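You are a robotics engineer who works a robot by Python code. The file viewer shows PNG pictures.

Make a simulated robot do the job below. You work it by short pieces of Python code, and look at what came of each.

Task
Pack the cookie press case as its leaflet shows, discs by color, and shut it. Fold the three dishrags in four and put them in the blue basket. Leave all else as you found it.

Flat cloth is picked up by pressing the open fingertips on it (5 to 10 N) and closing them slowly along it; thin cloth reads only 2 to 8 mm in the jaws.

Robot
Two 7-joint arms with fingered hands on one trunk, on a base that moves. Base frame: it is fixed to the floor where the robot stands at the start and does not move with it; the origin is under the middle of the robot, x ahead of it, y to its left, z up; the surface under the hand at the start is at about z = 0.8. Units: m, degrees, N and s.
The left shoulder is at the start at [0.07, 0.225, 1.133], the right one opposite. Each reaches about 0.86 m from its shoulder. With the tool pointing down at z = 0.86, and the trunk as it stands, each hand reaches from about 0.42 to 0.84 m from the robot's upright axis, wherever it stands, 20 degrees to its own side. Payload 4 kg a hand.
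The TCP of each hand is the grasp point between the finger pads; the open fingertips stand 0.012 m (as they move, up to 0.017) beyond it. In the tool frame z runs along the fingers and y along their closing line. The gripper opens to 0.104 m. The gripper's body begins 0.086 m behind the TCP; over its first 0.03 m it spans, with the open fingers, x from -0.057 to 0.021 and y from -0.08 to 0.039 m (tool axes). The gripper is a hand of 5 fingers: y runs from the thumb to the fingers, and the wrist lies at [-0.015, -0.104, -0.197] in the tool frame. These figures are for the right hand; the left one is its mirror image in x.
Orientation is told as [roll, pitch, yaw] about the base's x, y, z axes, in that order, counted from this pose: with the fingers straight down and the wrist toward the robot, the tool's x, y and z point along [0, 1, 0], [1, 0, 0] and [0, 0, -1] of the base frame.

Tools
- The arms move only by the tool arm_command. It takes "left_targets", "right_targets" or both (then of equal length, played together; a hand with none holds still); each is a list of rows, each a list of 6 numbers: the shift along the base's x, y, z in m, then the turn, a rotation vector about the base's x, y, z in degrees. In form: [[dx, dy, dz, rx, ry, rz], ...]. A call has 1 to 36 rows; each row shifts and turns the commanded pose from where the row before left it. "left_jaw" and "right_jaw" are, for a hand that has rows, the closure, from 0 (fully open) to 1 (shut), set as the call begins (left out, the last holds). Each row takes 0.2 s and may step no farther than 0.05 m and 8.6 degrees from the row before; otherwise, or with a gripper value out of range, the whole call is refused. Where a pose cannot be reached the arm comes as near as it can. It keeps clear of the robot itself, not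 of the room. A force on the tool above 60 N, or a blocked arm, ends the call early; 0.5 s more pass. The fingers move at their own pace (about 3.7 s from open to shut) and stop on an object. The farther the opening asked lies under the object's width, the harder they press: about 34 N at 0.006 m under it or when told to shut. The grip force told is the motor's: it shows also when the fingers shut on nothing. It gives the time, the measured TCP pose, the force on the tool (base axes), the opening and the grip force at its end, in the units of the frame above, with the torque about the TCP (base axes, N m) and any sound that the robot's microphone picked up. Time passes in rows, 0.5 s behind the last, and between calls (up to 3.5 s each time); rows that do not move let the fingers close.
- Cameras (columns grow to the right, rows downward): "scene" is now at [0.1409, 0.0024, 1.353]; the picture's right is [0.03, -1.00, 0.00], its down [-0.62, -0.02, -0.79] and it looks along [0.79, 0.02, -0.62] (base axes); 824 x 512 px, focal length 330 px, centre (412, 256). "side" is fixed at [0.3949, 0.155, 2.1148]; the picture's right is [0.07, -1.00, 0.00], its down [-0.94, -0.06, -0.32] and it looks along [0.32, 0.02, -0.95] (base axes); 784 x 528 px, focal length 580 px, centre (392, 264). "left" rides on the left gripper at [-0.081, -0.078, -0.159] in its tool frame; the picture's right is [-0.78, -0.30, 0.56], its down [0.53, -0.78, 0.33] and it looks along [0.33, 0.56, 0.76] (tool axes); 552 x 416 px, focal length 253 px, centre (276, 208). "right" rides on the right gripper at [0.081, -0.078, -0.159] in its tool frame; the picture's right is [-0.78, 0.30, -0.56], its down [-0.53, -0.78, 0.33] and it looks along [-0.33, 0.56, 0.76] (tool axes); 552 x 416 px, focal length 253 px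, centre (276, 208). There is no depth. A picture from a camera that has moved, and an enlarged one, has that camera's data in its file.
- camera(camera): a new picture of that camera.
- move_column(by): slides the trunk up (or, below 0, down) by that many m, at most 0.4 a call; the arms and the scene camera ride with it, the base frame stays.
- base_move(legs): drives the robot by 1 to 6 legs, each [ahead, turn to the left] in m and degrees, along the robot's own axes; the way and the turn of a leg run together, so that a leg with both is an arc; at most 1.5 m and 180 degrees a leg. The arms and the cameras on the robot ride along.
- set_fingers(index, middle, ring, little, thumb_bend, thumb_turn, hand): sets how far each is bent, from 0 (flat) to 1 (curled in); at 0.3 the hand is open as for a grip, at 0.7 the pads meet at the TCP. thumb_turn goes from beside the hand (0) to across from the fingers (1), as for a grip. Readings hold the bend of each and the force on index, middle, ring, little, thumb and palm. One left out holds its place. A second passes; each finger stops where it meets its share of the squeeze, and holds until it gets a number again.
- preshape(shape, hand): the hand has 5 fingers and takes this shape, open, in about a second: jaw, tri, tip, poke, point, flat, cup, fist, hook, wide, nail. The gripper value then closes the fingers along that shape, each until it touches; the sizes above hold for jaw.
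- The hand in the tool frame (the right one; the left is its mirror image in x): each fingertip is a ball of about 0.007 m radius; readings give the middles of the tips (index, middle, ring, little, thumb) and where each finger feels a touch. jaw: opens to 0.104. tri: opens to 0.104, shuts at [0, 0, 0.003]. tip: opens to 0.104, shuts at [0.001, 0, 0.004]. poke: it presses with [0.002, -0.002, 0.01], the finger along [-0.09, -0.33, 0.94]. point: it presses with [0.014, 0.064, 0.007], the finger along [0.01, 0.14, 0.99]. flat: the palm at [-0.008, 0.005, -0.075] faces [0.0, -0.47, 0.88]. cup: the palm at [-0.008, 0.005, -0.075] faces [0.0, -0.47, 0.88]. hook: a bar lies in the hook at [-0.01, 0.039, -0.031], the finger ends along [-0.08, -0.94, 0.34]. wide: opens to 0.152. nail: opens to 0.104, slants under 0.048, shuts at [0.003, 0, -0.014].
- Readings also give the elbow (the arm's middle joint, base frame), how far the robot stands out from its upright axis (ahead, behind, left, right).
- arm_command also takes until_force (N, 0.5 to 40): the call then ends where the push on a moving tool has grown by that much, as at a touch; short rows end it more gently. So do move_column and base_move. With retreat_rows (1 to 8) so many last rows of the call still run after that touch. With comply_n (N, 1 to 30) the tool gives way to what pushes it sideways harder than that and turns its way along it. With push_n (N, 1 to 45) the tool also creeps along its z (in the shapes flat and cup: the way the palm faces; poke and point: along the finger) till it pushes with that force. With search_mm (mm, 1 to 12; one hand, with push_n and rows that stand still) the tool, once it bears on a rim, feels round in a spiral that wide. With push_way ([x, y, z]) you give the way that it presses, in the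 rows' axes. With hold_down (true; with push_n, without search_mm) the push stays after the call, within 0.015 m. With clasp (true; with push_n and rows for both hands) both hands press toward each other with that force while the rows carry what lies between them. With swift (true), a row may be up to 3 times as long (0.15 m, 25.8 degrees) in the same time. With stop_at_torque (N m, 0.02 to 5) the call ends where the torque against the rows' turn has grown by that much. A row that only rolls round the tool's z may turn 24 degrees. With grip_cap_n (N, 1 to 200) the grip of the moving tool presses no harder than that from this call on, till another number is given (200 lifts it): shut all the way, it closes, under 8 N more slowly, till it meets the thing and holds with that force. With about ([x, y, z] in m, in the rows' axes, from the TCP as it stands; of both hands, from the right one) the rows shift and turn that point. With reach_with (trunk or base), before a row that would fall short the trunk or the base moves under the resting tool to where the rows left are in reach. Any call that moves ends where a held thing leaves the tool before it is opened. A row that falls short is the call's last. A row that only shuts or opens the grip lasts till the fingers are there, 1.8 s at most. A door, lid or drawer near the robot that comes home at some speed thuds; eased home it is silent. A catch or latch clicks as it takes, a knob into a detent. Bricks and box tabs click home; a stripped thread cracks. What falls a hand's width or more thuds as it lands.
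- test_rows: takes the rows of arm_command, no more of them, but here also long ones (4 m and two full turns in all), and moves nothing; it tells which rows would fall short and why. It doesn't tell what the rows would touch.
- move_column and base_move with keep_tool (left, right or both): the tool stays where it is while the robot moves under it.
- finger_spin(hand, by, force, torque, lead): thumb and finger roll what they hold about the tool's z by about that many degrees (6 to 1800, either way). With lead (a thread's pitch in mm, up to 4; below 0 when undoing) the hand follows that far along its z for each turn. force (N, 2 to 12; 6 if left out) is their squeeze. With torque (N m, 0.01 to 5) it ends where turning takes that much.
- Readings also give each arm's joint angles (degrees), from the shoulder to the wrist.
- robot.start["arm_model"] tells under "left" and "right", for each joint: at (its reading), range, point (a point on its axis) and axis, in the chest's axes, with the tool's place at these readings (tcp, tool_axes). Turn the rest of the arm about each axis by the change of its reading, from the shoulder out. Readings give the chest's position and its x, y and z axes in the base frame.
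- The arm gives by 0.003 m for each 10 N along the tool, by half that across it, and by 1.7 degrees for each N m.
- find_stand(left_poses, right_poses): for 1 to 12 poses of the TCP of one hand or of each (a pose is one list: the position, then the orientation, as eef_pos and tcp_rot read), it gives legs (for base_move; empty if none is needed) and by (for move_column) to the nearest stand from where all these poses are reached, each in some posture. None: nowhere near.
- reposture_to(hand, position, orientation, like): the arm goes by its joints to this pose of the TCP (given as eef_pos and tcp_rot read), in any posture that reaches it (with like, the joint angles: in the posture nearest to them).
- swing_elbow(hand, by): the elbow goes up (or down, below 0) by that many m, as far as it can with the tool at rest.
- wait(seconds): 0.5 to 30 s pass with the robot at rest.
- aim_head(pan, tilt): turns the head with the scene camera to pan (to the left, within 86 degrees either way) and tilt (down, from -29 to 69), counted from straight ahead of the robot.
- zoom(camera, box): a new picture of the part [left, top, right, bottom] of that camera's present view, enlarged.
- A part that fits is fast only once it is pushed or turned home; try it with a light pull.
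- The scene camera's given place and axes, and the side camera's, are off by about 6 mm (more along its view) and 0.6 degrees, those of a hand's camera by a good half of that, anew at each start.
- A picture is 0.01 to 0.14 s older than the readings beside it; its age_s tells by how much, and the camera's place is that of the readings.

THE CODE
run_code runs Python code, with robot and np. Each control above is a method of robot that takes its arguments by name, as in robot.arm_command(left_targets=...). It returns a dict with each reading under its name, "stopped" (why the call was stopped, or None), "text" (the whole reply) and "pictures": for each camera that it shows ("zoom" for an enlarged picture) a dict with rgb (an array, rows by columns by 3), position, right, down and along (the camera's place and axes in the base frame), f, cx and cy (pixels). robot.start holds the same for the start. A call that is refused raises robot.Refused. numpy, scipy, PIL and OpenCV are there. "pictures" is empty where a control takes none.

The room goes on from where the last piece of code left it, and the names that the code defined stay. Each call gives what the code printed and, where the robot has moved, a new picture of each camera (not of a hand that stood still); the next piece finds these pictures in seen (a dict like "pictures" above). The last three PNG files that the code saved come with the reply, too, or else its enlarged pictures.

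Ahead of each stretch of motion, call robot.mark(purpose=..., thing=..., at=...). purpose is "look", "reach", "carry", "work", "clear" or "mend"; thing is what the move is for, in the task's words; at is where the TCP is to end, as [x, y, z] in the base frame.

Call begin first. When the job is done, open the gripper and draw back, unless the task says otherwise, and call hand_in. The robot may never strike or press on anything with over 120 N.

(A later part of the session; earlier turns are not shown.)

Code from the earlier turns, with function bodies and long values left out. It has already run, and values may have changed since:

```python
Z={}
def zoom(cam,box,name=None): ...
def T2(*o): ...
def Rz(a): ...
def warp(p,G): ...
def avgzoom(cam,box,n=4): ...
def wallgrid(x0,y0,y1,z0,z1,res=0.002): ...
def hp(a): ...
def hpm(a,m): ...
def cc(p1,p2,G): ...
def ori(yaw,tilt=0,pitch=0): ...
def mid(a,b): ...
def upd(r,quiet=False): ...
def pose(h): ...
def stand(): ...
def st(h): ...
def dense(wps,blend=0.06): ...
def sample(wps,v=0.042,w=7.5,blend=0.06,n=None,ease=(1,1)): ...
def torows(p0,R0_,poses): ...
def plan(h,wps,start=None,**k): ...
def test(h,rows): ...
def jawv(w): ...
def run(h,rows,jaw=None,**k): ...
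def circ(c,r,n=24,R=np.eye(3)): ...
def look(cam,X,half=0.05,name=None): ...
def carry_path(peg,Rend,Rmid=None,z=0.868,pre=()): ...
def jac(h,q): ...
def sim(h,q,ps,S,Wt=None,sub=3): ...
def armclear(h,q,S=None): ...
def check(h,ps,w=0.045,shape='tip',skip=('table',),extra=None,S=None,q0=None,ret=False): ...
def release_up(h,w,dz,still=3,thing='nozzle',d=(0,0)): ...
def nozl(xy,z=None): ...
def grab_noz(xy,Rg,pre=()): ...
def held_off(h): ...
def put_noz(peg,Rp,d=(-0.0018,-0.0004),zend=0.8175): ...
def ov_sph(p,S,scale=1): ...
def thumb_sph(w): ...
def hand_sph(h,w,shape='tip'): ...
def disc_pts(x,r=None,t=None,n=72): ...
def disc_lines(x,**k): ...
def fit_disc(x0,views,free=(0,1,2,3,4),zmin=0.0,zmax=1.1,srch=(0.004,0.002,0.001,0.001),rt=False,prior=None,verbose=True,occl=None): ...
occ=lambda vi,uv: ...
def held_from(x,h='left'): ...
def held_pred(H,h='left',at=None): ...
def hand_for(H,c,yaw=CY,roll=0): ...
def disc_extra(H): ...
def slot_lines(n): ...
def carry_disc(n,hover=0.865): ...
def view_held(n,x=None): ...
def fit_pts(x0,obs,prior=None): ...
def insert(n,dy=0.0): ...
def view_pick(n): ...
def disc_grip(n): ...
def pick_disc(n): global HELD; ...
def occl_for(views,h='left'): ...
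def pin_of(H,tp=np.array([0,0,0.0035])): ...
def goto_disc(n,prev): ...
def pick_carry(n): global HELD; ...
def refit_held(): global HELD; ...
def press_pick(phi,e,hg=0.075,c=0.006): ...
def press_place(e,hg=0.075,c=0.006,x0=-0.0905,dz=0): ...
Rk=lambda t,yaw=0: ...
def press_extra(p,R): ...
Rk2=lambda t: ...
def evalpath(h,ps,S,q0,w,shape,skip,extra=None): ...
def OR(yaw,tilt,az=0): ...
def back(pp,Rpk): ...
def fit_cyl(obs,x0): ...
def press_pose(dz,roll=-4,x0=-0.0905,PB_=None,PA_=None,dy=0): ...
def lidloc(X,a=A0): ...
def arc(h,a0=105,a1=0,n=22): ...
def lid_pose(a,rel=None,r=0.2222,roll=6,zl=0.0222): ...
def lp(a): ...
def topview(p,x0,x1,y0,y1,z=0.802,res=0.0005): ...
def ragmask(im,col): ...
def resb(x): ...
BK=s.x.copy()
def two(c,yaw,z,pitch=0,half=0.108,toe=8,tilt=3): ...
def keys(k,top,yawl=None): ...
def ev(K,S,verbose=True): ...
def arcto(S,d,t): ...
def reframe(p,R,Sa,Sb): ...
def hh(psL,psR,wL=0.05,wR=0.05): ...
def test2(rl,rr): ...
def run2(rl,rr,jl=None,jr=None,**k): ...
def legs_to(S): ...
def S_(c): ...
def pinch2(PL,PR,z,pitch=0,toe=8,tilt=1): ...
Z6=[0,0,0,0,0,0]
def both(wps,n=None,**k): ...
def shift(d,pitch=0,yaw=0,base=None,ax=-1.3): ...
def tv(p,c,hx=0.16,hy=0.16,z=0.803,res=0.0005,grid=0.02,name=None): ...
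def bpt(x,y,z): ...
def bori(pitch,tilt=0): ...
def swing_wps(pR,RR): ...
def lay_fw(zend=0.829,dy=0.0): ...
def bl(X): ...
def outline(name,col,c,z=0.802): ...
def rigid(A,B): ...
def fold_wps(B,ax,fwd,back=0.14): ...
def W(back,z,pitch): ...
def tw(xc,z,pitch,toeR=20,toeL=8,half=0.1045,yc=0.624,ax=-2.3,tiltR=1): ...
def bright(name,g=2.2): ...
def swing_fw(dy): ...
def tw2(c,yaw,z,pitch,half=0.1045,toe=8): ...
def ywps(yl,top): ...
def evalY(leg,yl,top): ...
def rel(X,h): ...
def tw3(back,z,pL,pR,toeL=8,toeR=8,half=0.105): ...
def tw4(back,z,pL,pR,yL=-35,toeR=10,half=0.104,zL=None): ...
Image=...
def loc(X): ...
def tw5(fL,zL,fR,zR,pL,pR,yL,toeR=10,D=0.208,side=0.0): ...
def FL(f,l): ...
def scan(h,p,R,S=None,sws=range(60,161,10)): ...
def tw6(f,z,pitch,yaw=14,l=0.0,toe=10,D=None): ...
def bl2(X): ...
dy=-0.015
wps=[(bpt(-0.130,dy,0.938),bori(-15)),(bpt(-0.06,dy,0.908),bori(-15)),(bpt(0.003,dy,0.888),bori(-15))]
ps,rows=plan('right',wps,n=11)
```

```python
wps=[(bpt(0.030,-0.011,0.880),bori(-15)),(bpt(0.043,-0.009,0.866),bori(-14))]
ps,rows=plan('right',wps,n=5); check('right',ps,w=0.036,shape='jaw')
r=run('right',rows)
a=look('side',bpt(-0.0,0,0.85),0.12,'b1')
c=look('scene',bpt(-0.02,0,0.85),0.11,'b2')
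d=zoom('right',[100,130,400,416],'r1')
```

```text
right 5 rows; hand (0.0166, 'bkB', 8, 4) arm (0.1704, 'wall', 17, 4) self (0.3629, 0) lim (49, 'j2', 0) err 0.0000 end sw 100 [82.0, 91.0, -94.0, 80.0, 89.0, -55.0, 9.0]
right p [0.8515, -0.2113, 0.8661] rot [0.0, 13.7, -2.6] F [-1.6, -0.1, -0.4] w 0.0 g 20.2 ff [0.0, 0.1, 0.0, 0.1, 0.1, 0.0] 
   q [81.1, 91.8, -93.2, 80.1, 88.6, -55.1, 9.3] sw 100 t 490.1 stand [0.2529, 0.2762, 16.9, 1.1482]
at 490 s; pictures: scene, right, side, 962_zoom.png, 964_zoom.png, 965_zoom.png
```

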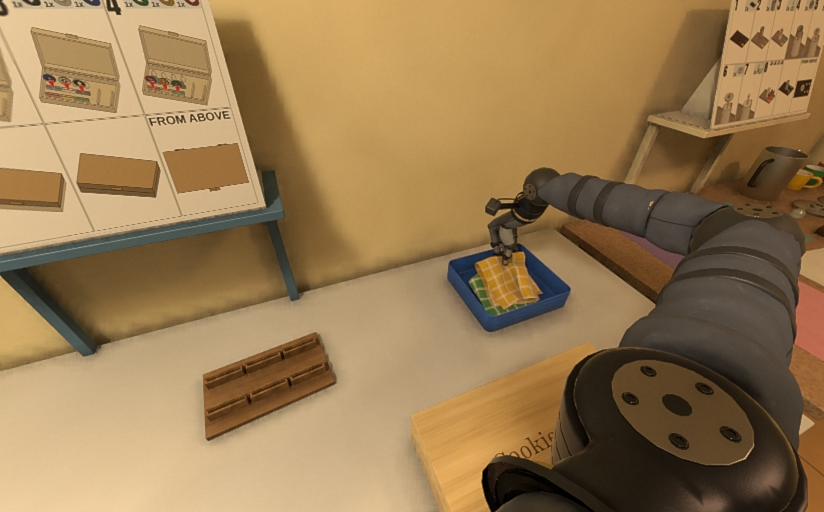

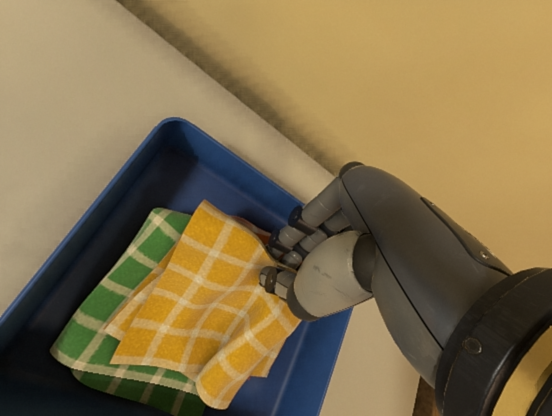

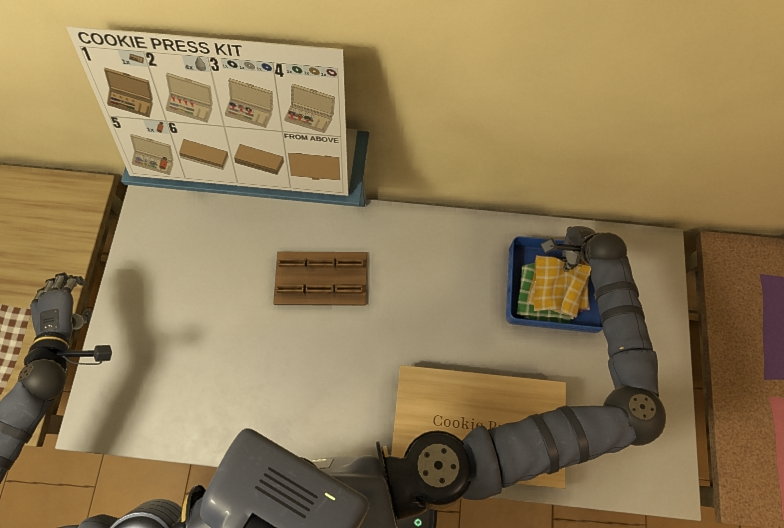

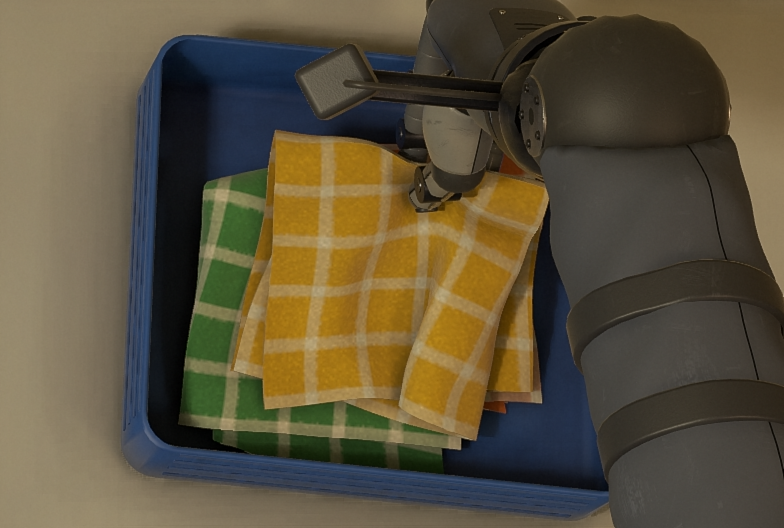

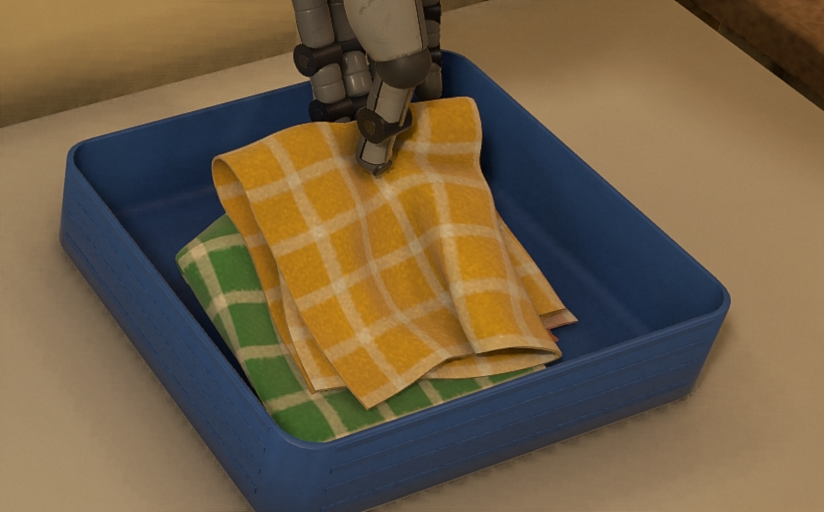

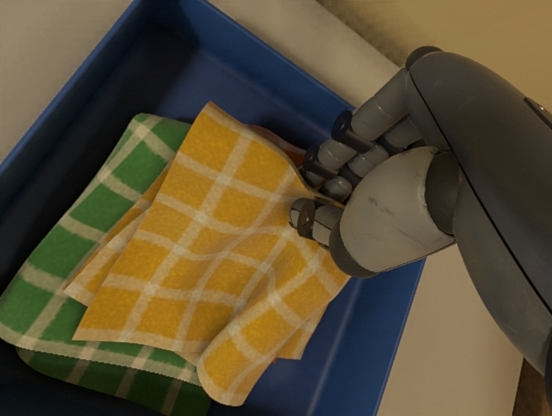

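```python
p,R=pose('right')
fw=Rz(BK[2])@np.array([1.0,0,0]); up_=np.array([0,0,1.0])
steps=[(0,-0.002),(0,-0.001),(0.0,0.0),(0.0,0.001),(0.001,0.003),(0.001,0.007),(0.0,0.014),(-0.004,0.022),(-0.012,0.024),(-0.016,0.018),(-0.010,0.008)]
rows=[list(a*fw+b*up_)+[0,0,0] for a,b in steps]
pp=p.copy(); ps=[]
for rw in rows: pp=pp+np.array(rw[:3]); ps.append((pp.copy(),R))
check('right',ps,w=0.038,shape='jaw')
robot.mark(purpose='clear',thing='yellow dishrag',at=[float(x) for x in pp])
r=run('right',rows,jawv(0.038))
a=look('side',bpt(-0.0,0,0.84),0.12,'b1')
c=look('scene',bpt(-0.0,0,0.84),0.11,'b2')
d=zoom('right',[60,100,400,416],'r1')
```

```text
right 11 rows; hand (0.0138, 'bkB', 9, 1) arm (0.1693, 'wall', 17, 5) self (0.3618, 10) lim (43, 'j6', 10) err 0.0000 end sw 87 [89.0, 100.0, -84.0, 90.0, 86.0, -72.0, 11.0]
right p [0.811, -0.209, 0.9598] rot [-0.1, 13.7, -2.6] F [0.2, 1.0, 0.0] w 0.0378 g 0.2 ff [0.0, 0.0, 0.1, 0.1, 0.0, 0.1] 
   q [87.8, 100.0, -82.9, 90.6, 86.0, -72.0, 10.9] sw 87 t 492.8 stand [0.253, 0.2763, 16.9, 1.1458]
at 493 s; pictures: scene, right, side, 969_zoom.png, 971_zoom.png, 972_zoom.png
```

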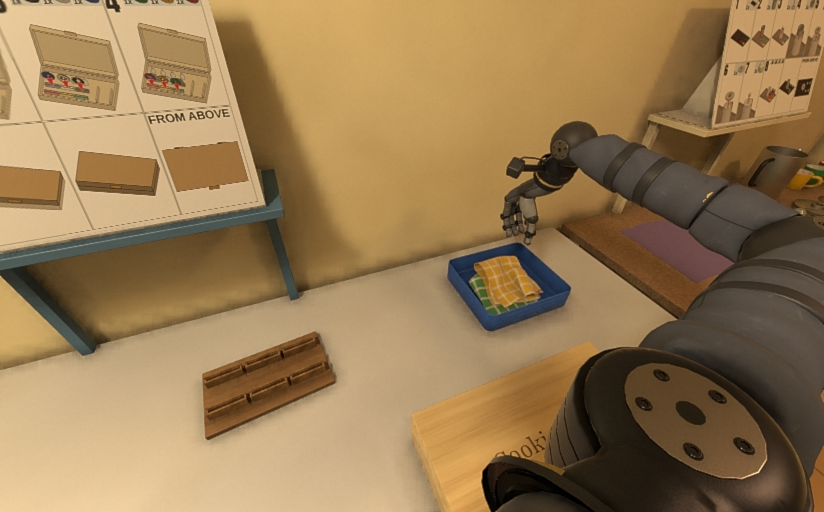

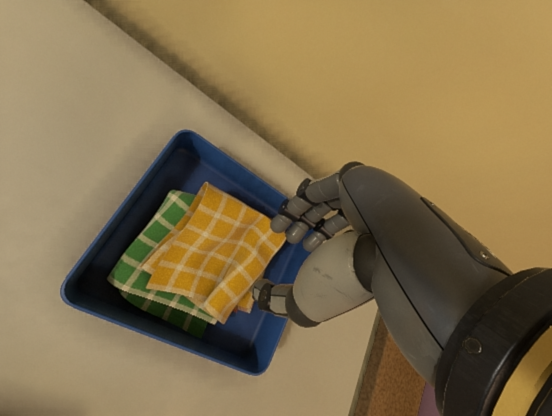

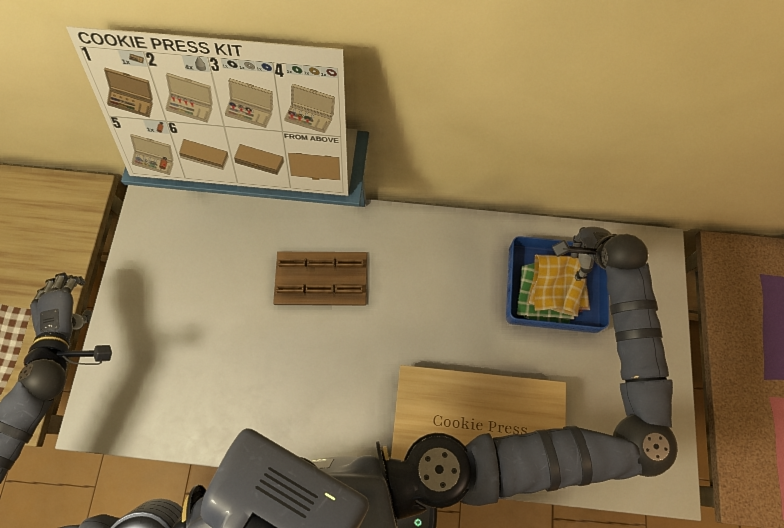

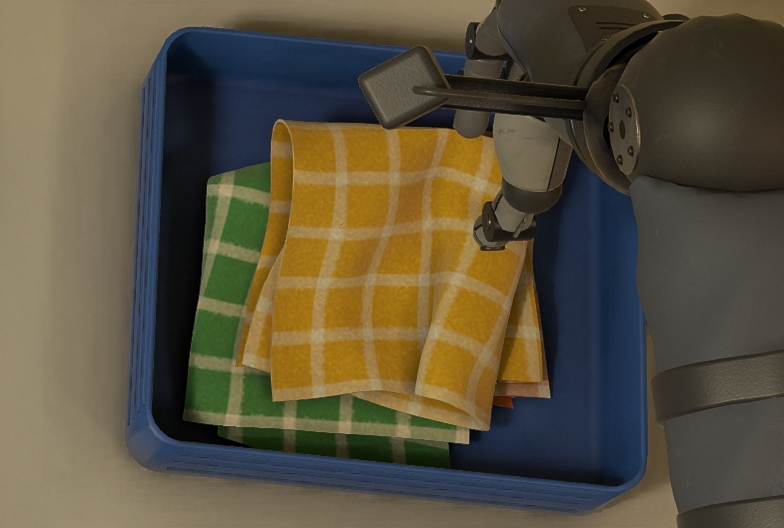

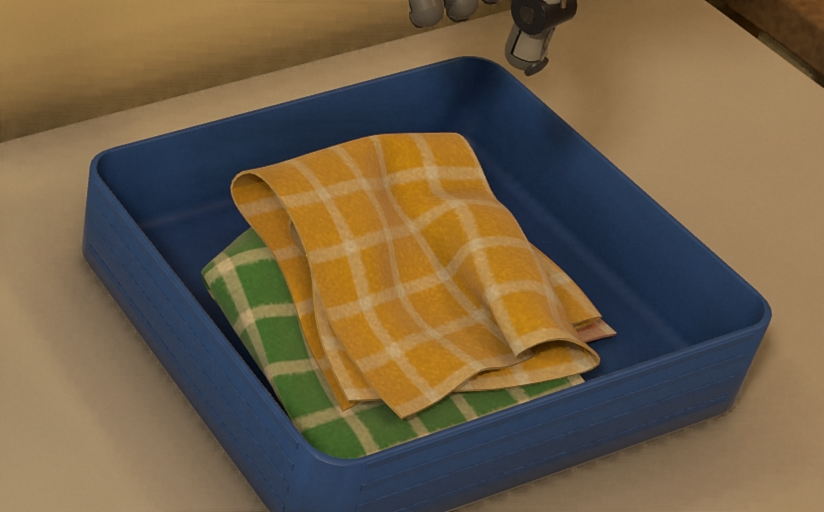

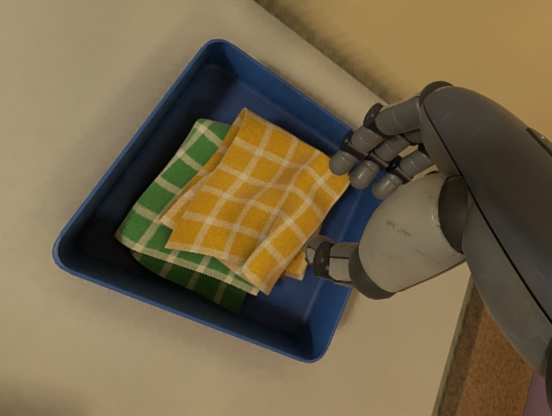

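```python
wR=[(np.array([0.76,-0.20,1.01]),ori(-4,0,-2)),(np.array([0.68,-0.19,1.05]),ori(-8,0,18))]
pL,RL=pose('left')
wL=[(pL+[-0.02,-0.005,0.03],RL),(pL+[-0.045,-0.012,0.06],RL)]
psR,rr=plan('right',wR,n=13); psL,rl=plan('left',wL,n=13)
check('right',psR,w=0.104,shape='jaw'); check('left',psL,w=0.104,shape='jaw')
print(robot.test_rows(left_targets=np.array(rl).tolist(),right_targets=np.array(rr).tolist())['text'][:200])
```

```text
right 13 rows; hand (0.0954, 'bkB', 7, 0) arm (0.2002, 'lid', 3, 12) self (0.2634, 12) lim (7, 'j2', 12) err 0.0000 end sw 74 [101.0, 140.0, -79.0, 131.0, 79.0, -56.0, 19.0]
left 13 rows; hand (0.1911, 'shelf', 3, 0) arm (0.2459, 'table', 17, 0) self (0.2549, 12) lim (15, 'j4', 12) err 0.0000 end sw 88 [106.0, 98.0, -105.0, 129.0, 43.0, -41.0, 52.0]
every row is in reach
left fingertips at the last pose, as now bent (base frame): [[0.653, 0.802, 1.031], [0.648, 0.818, 1.031], [0.643, 0.834, 1.034], [0.634, 0.846, 1.046], [0.596, 0.791, 1.002]]
ri
at 493 s; pictures: scene, side
```

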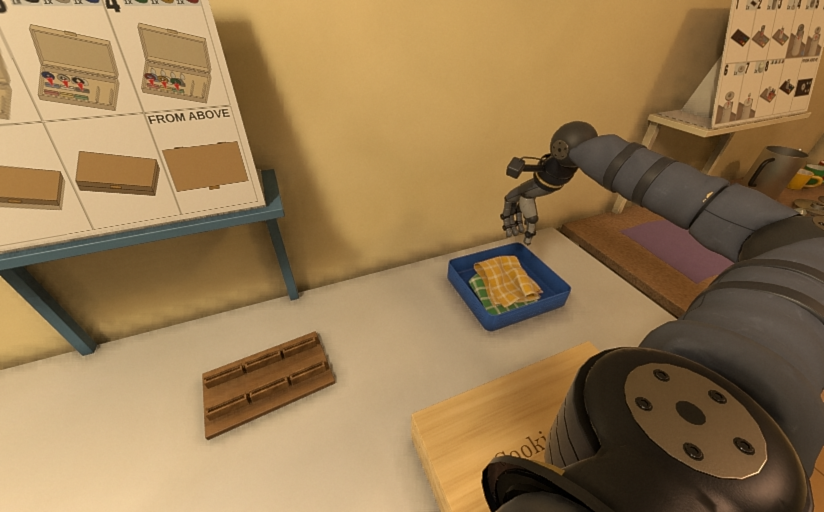

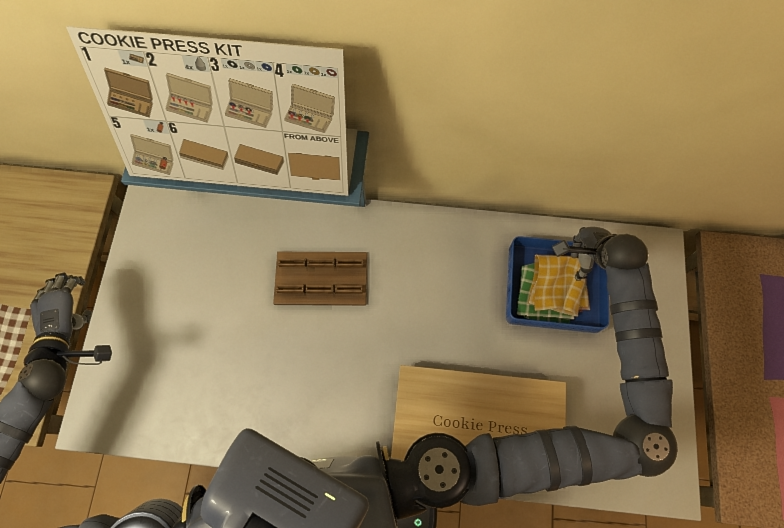

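```python
wR=[(np.array([0.77,-0.195,1.005]),ori(-2,0,-6)),(np.array([0.70,-0.16,1.045]),ori(0,0,6))]
psR,rr=plan('right',wR,n=13); check('right',psR,w=0.104,shape='jaw')
robot.mark(purpose='clear',thing='hands',at=[0.70,-0.16,1.045])
r=run2([Z6]*13,rr,0,0)
a=look('side',bpt(0,0,0.84),0.12,'b1')
c=look('side',[0.5,-0.02,0.86],0.16,'cs')
d=look('scene',bpt(0,0,0.84),0.11,'b2')
```

```text
right 13 rows; hand (0.094, 'bkB', 7, 0) arm (0.2053, 'lid', 3, 12) self (0.2892, 12) lim (19, 'j4', 12) err 0.0000 end sw 76 [97.0, 127.0, -76.0, 125.0, 87.0, -67.0, 16.0]
left p [0.6673, 0.8108, 0.9603] rot [-0.2, -27.9, 16.6] F [-0.7, -0.1, -0.8] w 0.0982 g 0.0 ff [0.0, 0.0, 0.1, 0.1, 0.0, 0.1] 
   q [100.6, 87.7, -112.9, 120.0, 23.8, -33.5, 70.8] sw 97 t 495.8 stand [0.2529, 0.2762, 16.9, 1.1478]
right p [0.7004, -0.1598, 1.0446] rot [0.0, -5.8, 0.0] F [0.3, 1.3, -0.9] w 0.0979 g 0.0 ff [0.0, 0.0, 0.0, 0.0, 0.1, 0.0] 
   q [100.1, 127.3, -77.3, 125.3, 85.8, -69.0, 15.8] sw 74 t 495.8 stand [0.2529, 0.2762, 16.9, 1.1478]
at 499 s; pictures: scene, right, left, side, 978_zoom.png, 980_zoom.png, 982_zoom.png
```

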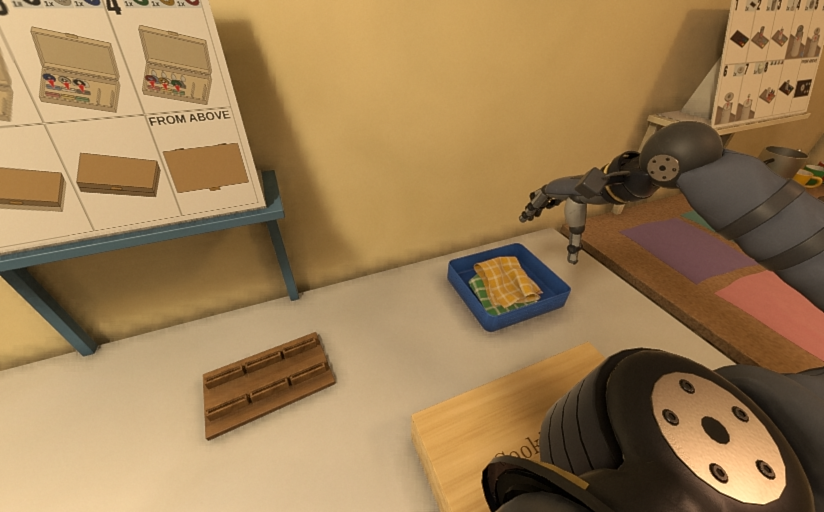

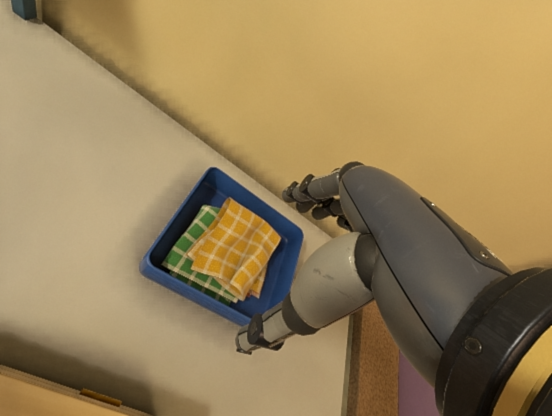

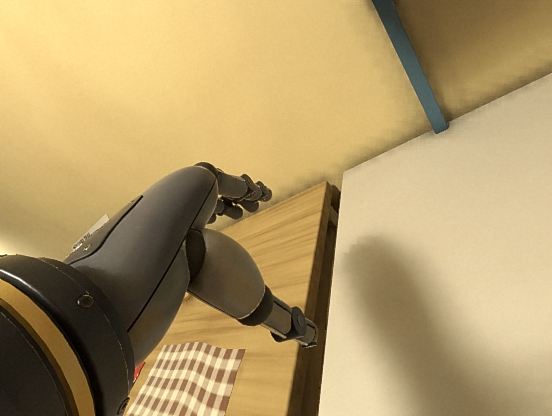

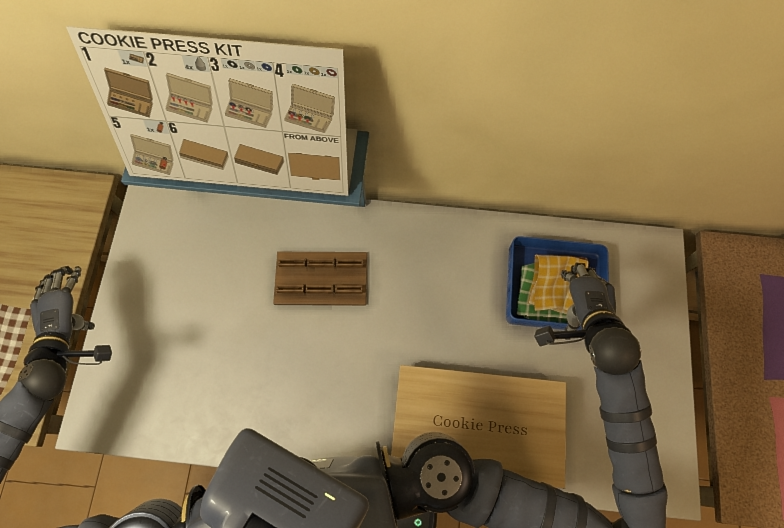

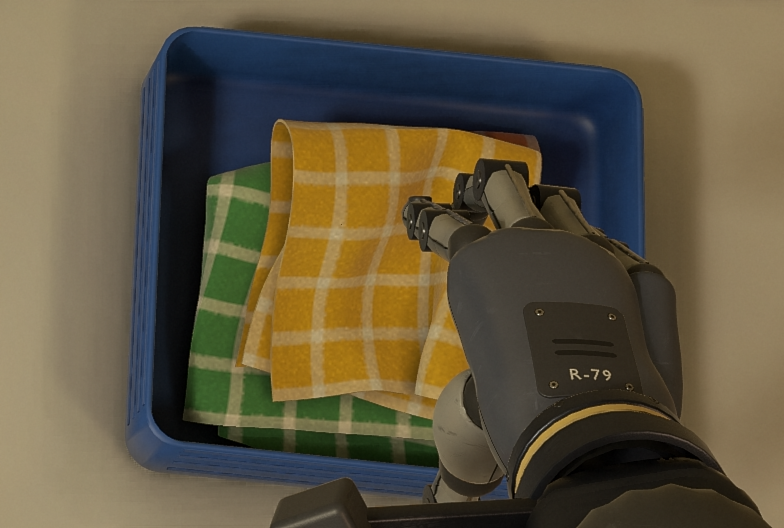

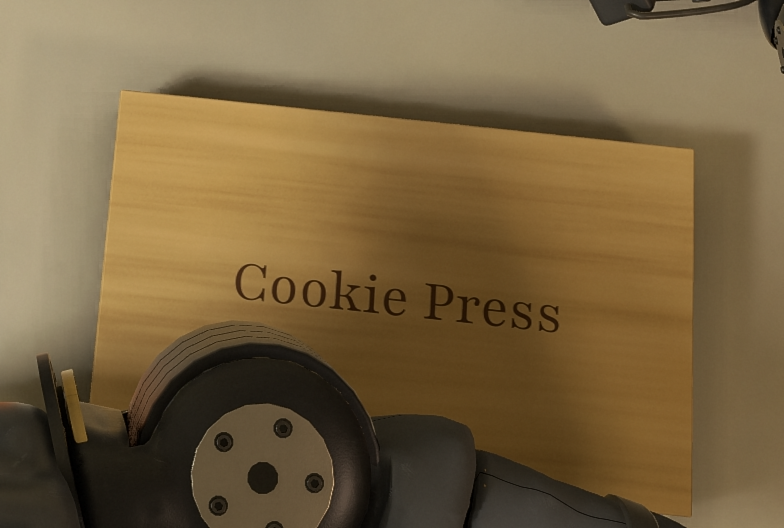

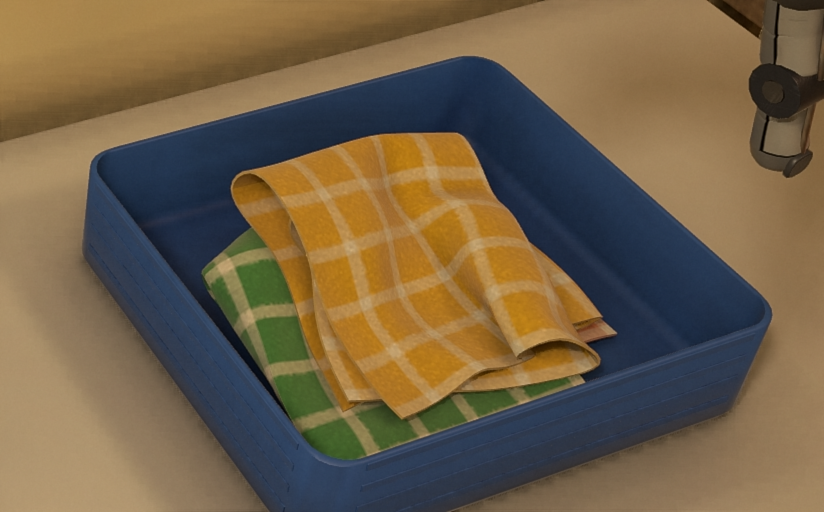

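```python
s0=robot.start['pictures']['side']['rgb']; s1=robot.camera(camera='side')['pictures']['side']['rgb']
Image.fromarray(np.vstack([s0,s1])).save('cmp.png')
a=zoom('side',[60,20,370,210],'lf'); Image.fromarray(a['rgb']).resize((1176,792),Image.LANCZOS).save('lf.png')
if 'case_shut' in Z: Image.fromarray(Z['case_shut']['rgb']).save('shut.png')
```

```text
at 502 s; pictures: cmp.png, lf.png, shut.png
```

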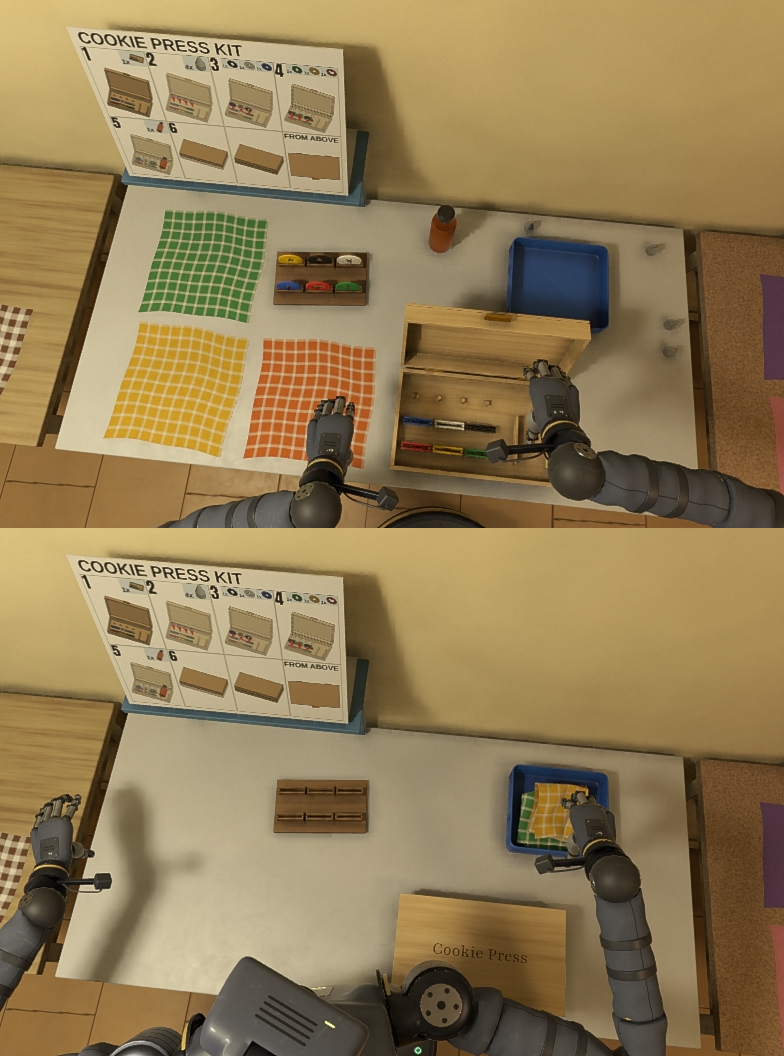

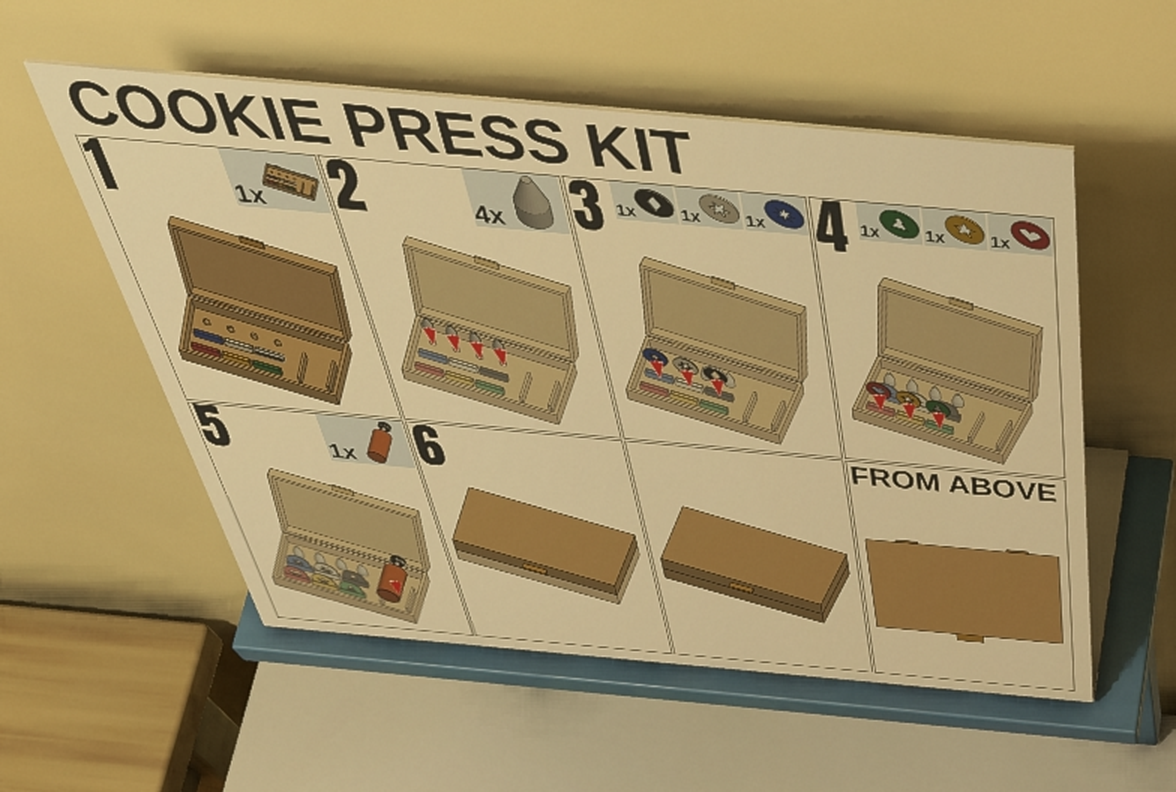

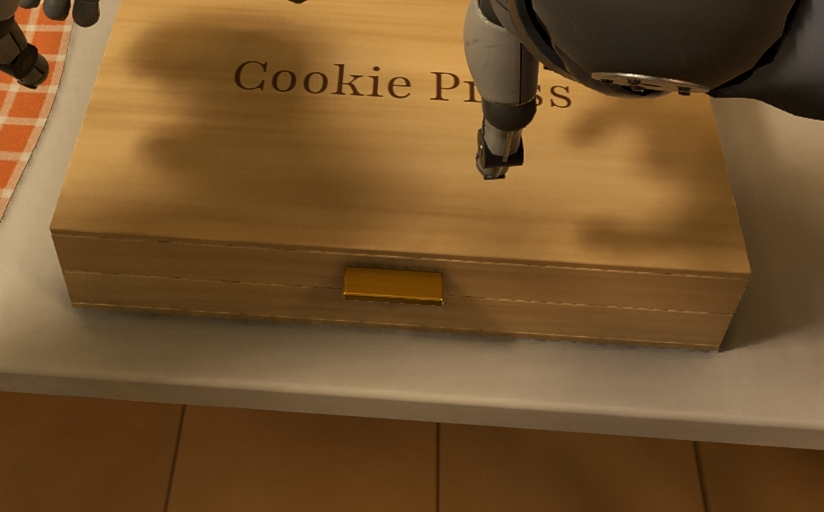

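Request:
hand_in()

```text
Handed in.
```

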